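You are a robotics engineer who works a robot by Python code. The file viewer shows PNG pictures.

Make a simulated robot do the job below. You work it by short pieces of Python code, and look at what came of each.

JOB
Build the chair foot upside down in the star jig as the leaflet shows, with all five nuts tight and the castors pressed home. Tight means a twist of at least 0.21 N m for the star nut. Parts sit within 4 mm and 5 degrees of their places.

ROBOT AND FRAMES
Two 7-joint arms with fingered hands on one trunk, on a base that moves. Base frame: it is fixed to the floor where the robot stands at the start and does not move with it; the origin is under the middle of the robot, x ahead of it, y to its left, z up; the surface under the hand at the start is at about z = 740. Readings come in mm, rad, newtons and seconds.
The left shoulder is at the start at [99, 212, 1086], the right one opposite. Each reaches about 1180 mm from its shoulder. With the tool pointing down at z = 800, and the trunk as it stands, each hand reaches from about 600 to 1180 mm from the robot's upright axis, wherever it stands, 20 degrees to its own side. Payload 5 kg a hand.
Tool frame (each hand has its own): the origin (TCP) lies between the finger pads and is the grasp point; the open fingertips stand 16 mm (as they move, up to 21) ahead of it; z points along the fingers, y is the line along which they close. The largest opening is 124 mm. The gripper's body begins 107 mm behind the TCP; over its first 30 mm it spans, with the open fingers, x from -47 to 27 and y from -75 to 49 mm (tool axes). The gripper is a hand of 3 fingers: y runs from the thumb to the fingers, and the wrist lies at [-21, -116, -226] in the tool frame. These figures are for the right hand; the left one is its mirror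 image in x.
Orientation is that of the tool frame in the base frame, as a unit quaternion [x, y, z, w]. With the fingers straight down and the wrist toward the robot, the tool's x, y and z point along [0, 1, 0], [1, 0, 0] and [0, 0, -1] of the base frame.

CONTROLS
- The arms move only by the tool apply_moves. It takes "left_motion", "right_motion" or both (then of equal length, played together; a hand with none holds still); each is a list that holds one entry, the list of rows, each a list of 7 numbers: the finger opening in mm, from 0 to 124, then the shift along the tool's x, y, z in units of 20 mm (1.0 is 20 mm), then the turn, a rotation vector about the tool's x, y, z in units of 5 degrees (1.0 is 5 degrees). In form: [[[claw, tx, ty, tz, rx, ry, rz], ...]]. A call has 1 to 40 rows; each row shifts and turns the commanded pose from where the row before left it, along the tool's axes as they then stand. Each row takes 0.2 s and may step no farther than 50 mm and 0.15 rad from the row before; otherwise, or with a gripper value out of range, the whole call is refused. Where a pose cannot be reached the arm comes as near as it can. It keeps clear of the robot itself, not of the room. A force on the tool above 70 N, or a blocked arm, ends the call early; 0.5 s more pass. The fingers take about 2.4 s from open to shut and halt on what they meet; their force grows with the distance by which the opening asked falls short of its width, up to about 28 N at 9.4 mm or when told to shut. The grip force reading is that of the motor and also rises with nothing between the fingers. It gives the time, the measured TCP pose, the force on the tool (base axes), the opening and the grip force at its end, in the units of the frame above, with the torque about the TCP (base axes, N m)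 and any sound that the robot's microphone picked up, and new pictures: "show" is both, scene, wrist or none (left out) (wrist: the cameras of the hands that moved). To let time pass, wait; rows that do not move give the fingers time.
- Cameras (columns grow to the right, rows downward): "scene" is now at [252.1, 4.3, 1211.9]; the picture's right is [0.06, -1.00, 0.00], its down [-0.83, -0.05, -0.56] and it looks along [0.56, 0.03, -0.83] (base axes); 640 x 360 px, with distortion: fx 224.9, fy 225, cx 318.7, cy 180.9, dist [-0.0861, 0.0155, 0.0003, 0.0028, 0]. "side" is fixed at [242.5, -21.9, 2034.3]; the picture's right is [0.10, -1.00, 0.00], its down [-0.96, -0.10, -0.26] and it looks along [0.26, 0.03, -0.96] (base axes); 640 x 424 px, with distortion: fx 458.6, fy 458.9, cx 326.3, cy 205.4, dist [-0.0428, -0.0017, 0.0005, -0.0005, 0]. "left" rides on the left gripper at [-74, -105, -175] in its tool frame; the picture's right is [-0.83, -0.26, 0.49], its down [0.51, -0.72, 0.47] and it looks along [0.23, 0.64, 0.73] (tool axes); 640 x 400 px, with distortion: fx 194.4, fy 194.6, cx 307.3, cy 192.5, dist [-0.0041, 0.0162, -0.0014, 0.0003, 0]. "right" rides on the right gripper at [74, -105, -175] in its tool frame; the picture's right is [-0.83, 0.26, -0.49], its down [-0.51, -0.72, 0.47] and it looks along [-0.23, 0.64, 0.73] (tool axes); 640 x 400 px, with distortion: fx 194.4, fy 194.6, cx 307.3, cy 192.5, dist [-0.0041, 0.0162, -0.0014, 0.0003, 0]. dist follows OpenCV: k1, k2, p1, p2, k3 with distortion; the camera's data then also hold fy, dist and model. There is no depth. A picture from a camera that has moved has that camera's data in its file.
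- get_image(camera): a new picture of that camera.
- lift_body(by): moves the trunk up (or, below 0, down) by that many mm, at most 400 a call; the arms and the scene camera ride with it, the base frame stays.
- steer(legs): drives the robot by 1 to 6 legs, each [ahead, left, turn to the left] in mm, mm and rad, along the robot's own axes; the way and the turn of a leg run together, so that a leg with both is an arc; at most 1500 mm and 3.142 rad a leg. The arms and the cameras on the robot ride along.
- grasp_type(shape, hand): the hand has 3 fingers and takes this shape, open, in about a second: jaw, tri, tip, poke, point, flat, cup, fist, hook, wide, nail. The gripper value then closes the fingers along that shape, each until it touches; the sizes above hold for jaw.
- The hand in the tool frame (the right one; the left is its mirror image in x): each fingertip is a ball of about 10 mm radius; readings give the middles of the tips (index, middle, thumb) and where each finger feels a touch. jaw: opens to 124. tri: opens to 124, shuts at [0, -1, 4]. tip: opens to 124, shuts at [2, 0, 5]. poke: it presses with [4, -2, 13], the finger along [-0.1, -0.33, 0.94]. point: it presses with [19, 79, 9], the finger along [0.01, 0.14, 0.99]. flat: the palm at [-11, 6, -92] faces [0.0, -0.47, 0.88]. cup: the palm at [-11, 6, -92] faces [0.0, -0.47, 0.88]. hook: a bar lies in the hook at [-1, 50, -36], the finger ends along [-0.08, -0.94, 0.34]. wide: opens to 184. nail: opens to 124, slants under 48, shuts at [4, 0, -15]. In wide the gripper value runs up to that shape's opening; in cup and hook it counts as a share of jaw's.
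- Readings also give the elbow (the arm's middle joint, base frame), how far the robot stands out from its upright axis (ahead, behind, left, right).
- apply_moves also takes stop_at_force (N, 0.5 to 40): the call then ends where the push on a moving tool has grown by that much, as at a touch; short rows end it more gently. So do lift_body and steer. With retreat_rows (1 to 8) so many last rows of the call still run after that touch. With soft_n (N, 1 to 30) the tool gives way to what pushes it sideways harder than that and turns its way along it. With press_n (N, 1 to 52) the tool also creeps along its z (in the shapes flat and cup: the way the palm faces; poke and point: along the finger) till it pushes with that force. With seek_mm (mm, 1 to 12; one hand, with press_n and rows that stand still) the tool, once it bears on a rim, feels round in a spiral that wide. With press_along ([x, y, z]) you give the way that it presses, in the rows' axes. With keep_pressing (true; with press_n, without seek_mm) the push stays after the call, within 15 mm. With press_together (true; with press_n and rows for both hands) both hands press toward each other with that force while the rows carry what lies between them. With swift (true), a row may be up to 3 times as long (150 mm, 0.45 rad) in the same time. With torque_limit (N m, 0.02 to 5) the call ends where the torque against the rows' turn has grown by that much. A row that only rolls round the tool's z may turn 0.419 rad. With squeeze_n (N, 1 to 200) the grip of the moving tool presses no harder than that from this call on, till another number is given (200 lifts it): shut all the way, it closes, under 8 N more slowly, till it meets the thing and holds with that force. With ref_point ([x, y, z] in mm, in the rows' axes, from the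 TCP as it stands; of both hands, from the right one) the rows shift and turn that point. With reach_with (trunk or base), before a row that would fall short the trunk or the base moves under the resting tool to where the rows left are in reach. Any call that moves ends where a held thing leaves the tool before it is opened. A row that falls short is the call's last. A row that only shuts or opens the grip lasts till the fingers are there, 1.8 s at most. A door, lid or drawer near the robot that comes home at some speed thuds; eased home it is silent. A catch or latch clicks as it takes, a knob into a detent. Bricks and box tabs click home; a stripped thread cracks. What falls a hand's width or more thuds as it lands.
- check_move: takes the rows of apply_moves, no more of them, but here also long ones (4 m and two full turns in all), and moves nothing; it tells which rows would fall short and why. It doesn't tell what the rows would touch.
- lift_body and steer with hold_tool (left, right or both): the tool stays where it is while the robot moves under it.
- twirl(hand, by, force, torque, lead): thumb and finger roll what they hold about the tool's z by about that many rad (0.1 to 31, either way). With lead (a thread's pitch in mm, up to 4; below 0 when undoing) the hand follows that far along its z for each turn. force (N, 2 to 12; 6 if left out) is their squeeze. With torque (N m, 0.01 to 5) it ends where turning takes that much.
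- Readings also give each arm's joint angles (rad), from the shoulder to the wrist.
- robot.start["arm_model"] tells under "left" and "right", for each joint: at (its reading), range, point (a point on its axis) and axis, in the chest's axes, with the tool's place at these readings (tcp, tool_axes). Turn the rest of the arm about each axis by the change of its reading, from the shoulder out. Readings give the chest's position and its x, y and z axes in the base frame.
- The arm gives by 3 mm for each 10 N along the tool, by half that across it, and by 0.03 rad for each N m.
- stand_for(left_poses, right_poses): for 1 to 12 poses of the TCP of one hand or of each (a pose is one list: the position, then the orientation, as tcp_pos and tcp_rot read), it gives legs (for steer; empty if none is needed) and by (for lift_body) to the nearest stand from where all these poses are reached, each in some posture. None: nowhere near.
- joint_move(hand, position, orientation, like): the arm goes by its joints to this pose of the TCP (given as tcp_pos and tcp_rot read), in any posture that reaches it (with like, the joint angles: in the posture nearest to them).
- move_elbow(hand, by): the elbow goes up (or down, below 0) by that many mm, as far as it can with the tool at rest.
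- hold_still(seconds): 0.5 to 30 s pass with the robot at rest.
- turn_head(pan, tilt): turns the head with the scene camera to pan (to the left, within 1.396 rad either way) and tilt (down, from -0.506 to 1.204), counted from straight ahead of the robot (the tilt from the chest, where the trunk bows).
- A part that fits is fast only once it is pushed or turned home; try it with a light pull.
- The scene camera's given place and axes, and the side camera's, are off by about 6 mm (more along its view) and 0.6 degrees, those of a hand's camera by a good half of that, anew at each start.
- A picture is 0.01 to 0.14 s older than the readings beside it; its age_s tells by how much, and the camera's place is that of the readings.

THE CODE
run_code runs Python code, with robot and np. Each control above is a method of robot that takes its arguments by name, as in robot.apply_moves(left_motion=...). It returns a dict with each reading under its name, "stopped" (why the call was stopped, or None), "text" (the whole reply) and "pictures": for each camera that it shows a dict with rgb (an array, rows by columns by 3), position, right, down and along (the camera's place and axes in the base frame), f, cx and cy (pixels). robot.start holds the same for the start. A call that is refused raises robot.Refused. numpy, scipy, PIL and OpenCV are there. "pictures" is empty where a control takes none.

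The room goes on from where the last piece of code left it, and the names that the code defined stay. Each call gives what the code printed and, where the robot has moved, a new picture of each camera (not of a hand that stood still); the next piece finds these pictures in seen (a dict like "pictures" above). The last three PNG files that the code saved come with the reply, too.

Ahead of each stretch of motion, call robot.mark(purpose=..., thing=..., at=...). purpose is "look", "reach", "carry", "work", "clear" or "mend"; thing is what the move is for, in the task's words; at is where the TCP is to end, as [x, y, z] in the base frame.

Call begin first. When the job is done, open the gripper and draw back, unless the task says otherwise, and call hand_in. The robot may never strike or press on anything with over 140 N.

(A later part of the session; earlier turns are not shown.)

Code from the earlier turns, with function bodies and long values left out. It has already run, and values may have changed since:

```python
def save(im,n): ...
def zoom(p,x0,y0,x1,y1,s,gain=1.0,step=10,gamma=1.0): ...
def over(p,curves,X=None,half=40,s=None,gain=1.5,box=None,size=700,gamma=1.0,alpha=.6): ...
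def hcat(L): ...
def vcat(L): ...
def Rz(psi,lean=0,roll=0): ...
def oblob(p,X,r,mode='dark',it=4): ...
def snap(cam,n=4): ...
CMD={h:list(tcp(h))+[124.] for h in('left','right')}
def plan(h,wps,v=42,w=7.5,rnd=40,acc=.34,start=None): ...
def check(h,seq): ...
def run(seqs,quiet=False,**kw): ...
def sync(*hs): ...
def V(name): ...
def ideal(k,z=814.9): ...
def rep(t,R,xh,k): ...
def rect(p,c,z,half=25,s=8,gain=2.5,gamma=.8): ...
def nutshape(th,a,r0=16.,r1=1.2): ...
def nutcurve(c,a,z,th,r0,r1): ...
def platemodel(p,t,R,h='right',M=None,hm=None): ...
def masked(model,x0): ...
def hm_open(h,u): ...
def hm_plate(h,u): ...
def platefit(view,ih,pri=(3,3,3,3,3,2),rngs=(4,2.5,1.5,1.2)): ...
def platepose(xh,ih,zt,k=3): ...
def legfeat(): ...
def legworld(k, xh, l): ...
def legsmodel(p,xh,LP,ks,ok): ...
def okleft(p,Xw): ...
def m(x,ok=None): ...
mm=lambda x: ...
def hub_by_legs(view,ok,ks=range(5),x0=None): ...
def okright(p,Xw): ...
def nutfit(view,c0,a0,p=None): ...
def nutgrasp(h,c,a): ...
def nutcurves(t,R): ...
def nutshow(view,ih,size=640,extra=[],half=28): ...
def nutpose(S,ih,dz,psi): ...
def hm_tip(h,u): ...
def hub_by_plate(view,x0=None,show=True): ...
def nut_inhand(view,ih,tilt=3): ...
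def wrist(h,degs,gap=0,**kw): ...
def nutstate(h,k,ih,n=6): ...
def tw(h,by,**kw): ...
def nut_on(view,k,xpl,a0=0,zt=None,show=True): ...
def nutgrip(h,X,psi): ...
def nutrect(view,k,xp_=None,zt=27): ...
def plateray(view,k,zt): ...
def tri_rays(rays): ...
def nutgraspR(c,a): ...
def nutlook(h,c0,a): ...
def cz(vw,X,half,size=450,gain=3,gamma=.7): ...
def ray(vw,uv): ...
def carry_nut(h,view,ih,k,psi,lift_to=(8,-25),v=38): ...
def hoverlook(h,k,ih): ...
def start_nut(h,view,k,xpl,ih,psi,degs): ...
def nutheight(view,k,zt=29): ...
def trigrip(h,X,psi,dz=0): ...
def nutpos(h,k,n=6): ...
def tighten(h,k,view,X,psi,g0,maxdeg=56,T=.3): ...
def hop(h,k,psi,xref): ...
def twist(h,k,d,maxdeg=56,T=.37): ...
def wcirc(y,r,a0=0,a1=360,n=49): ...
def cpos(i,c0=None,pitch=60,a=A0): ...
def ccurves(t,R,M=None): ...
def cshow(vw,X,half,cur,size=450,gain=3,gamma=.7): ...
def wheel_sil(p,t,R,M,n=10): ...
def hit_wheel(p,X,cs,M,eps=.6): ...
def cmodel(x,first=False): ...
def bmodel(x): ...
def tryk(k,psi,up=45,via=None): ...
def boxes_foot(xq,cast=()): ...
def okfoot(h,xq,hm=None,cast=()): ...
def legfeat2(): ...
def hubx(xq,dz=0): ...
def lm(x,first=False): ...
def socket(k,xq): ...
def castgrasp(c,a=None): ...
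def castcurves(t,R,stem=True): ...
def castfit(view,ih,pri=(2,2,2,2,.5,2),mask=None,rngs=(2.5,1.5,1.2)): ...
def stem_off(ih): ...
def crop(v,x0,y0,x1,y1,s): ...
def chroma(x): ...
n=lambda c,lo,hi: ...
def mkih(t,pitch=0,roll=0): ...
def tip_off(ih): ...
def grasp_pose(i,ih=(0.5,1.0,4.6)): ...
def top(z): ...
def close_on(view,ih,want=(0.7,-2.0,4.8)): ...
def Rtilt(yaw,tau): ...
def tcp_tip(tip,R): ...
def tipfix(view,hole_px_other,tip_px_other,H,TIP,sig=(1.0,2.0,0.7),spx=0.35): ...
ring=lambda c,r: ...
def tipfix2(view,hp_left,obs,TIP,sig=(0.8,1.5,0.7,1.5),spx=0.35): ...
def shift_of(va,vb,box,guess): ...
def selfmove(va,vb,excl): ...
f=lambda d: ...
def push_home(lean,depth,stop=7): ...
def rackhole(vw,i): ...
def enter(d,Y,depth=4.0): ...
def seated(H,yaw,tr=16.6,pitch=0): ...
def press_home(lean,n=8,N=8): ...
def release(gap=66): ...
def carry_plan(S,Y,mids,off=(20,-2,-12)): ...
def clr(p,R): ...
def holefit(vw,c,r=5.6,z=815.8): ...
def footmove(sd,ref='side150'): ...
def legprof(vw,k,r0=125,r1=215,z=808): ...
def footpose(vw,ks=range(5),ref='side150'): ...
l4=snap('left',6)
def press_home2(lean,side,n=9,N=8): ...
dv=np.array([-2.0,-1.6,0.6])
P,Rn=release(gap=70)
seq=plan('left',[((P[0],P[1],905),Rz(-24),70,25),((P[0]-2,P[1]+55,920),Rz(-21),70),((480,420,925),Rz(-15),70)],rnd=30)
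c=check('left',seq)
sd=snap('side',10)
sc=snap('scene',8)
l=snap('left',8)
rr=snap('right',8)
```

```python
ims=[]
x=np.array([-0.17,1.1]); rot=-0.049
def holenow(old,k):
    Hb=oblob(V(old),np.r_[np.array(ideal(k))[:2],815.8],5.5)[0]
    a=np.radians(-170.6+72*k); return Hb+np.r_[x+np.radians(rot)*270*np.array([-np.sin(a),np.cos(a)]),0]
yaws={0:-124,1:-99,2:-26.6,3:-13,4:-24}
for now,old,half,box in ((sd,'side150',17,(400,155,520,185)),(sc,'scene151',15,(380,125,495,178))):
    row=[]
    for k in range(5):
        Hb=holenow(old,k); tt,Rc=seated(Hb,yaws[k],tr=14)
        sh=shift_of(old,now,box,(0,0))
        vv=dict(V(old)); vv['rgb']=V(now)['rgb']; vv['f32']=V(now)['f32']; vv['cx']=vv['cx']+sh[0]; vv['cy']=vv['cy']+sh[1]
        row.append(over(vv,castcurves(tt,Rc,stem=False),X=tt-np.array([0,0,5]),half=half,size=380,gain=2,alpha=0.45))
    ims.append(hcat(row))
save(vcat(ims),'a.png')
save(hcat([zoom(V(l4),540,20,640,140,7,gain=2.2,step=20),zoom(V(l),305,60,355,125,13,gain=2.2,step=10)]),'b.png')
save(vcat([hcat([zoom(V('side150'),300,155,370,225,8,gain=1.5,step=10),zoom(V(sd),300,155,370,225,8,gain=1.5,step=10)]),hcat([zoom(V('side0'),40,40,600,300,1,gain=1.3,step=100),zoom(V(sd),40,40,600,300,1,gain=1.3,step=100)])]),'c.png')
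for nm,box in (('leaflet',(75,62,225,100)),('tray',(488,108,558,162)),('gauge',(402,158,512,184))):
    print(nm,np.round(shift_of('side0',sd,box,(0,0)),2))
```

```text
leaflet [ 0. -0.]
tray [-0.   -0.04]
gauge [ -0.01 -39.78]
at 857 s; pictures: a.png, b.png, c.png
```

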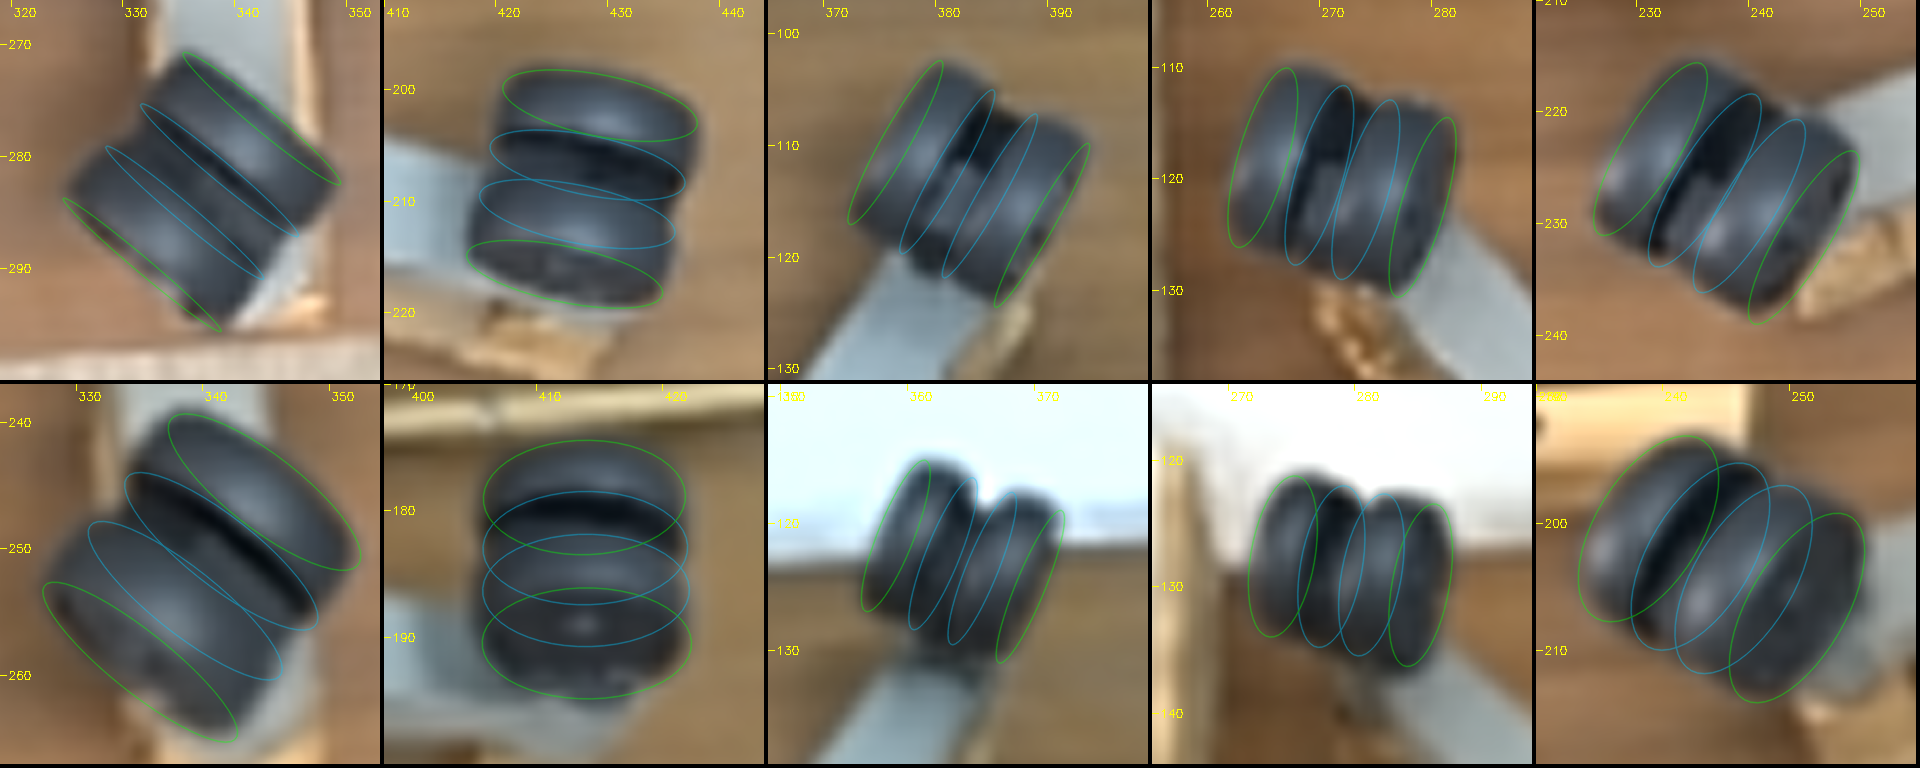

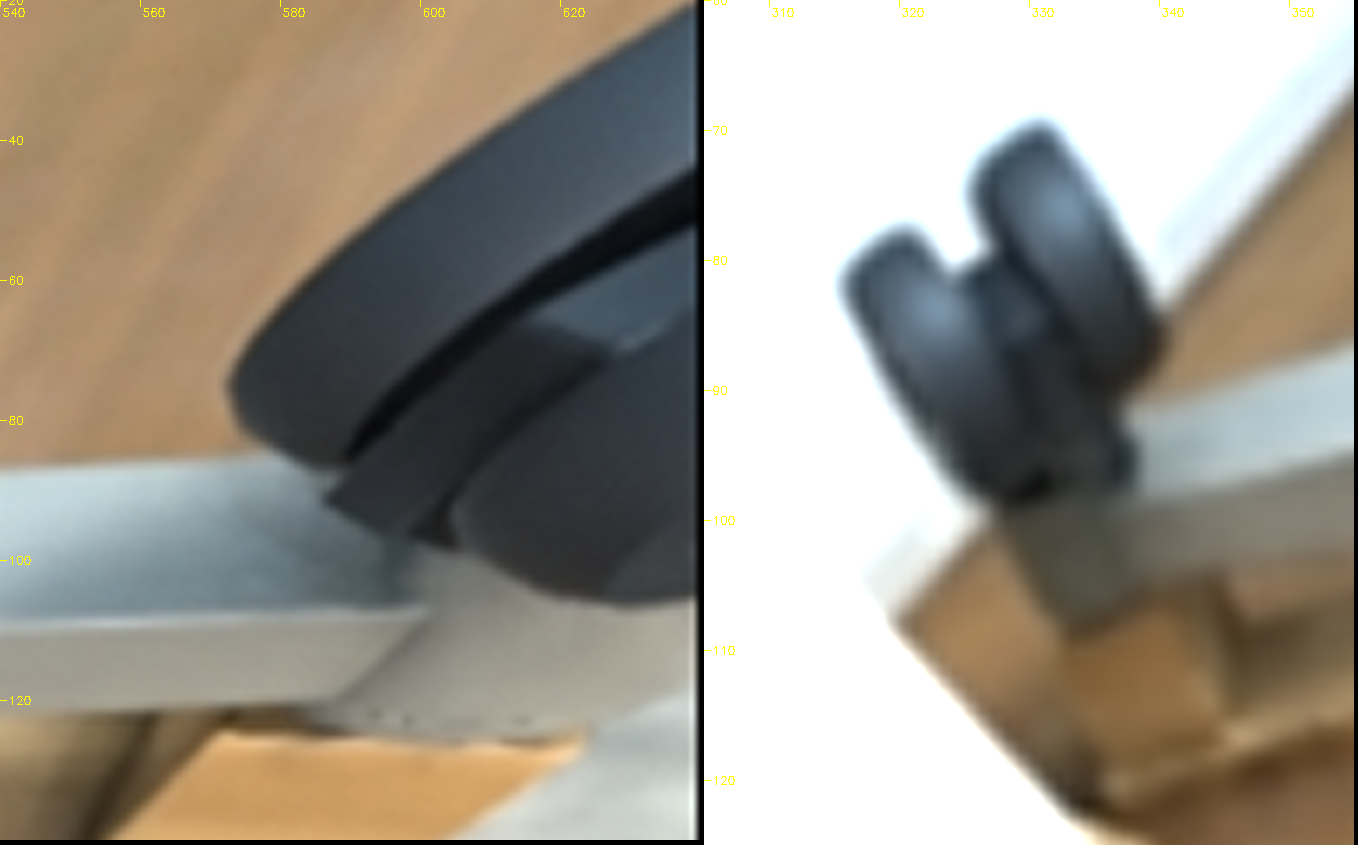

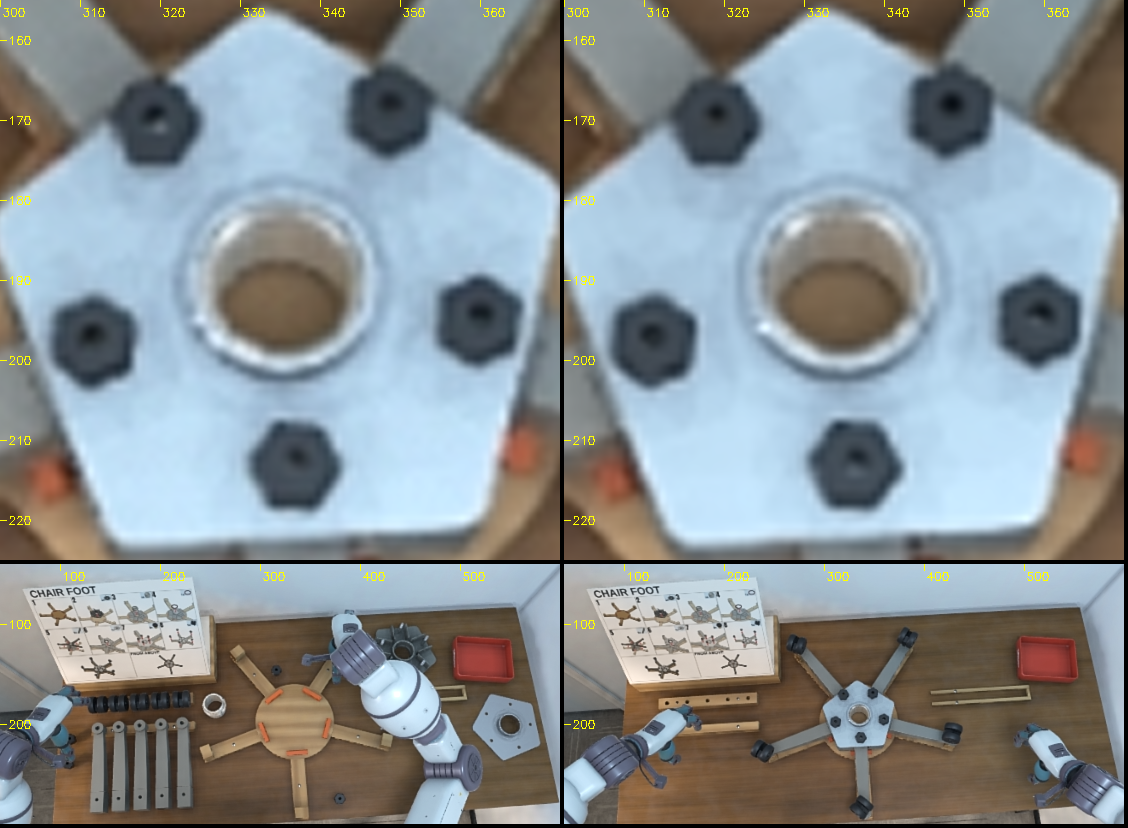

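Request:
hand_in()

```text
Handed in.
```

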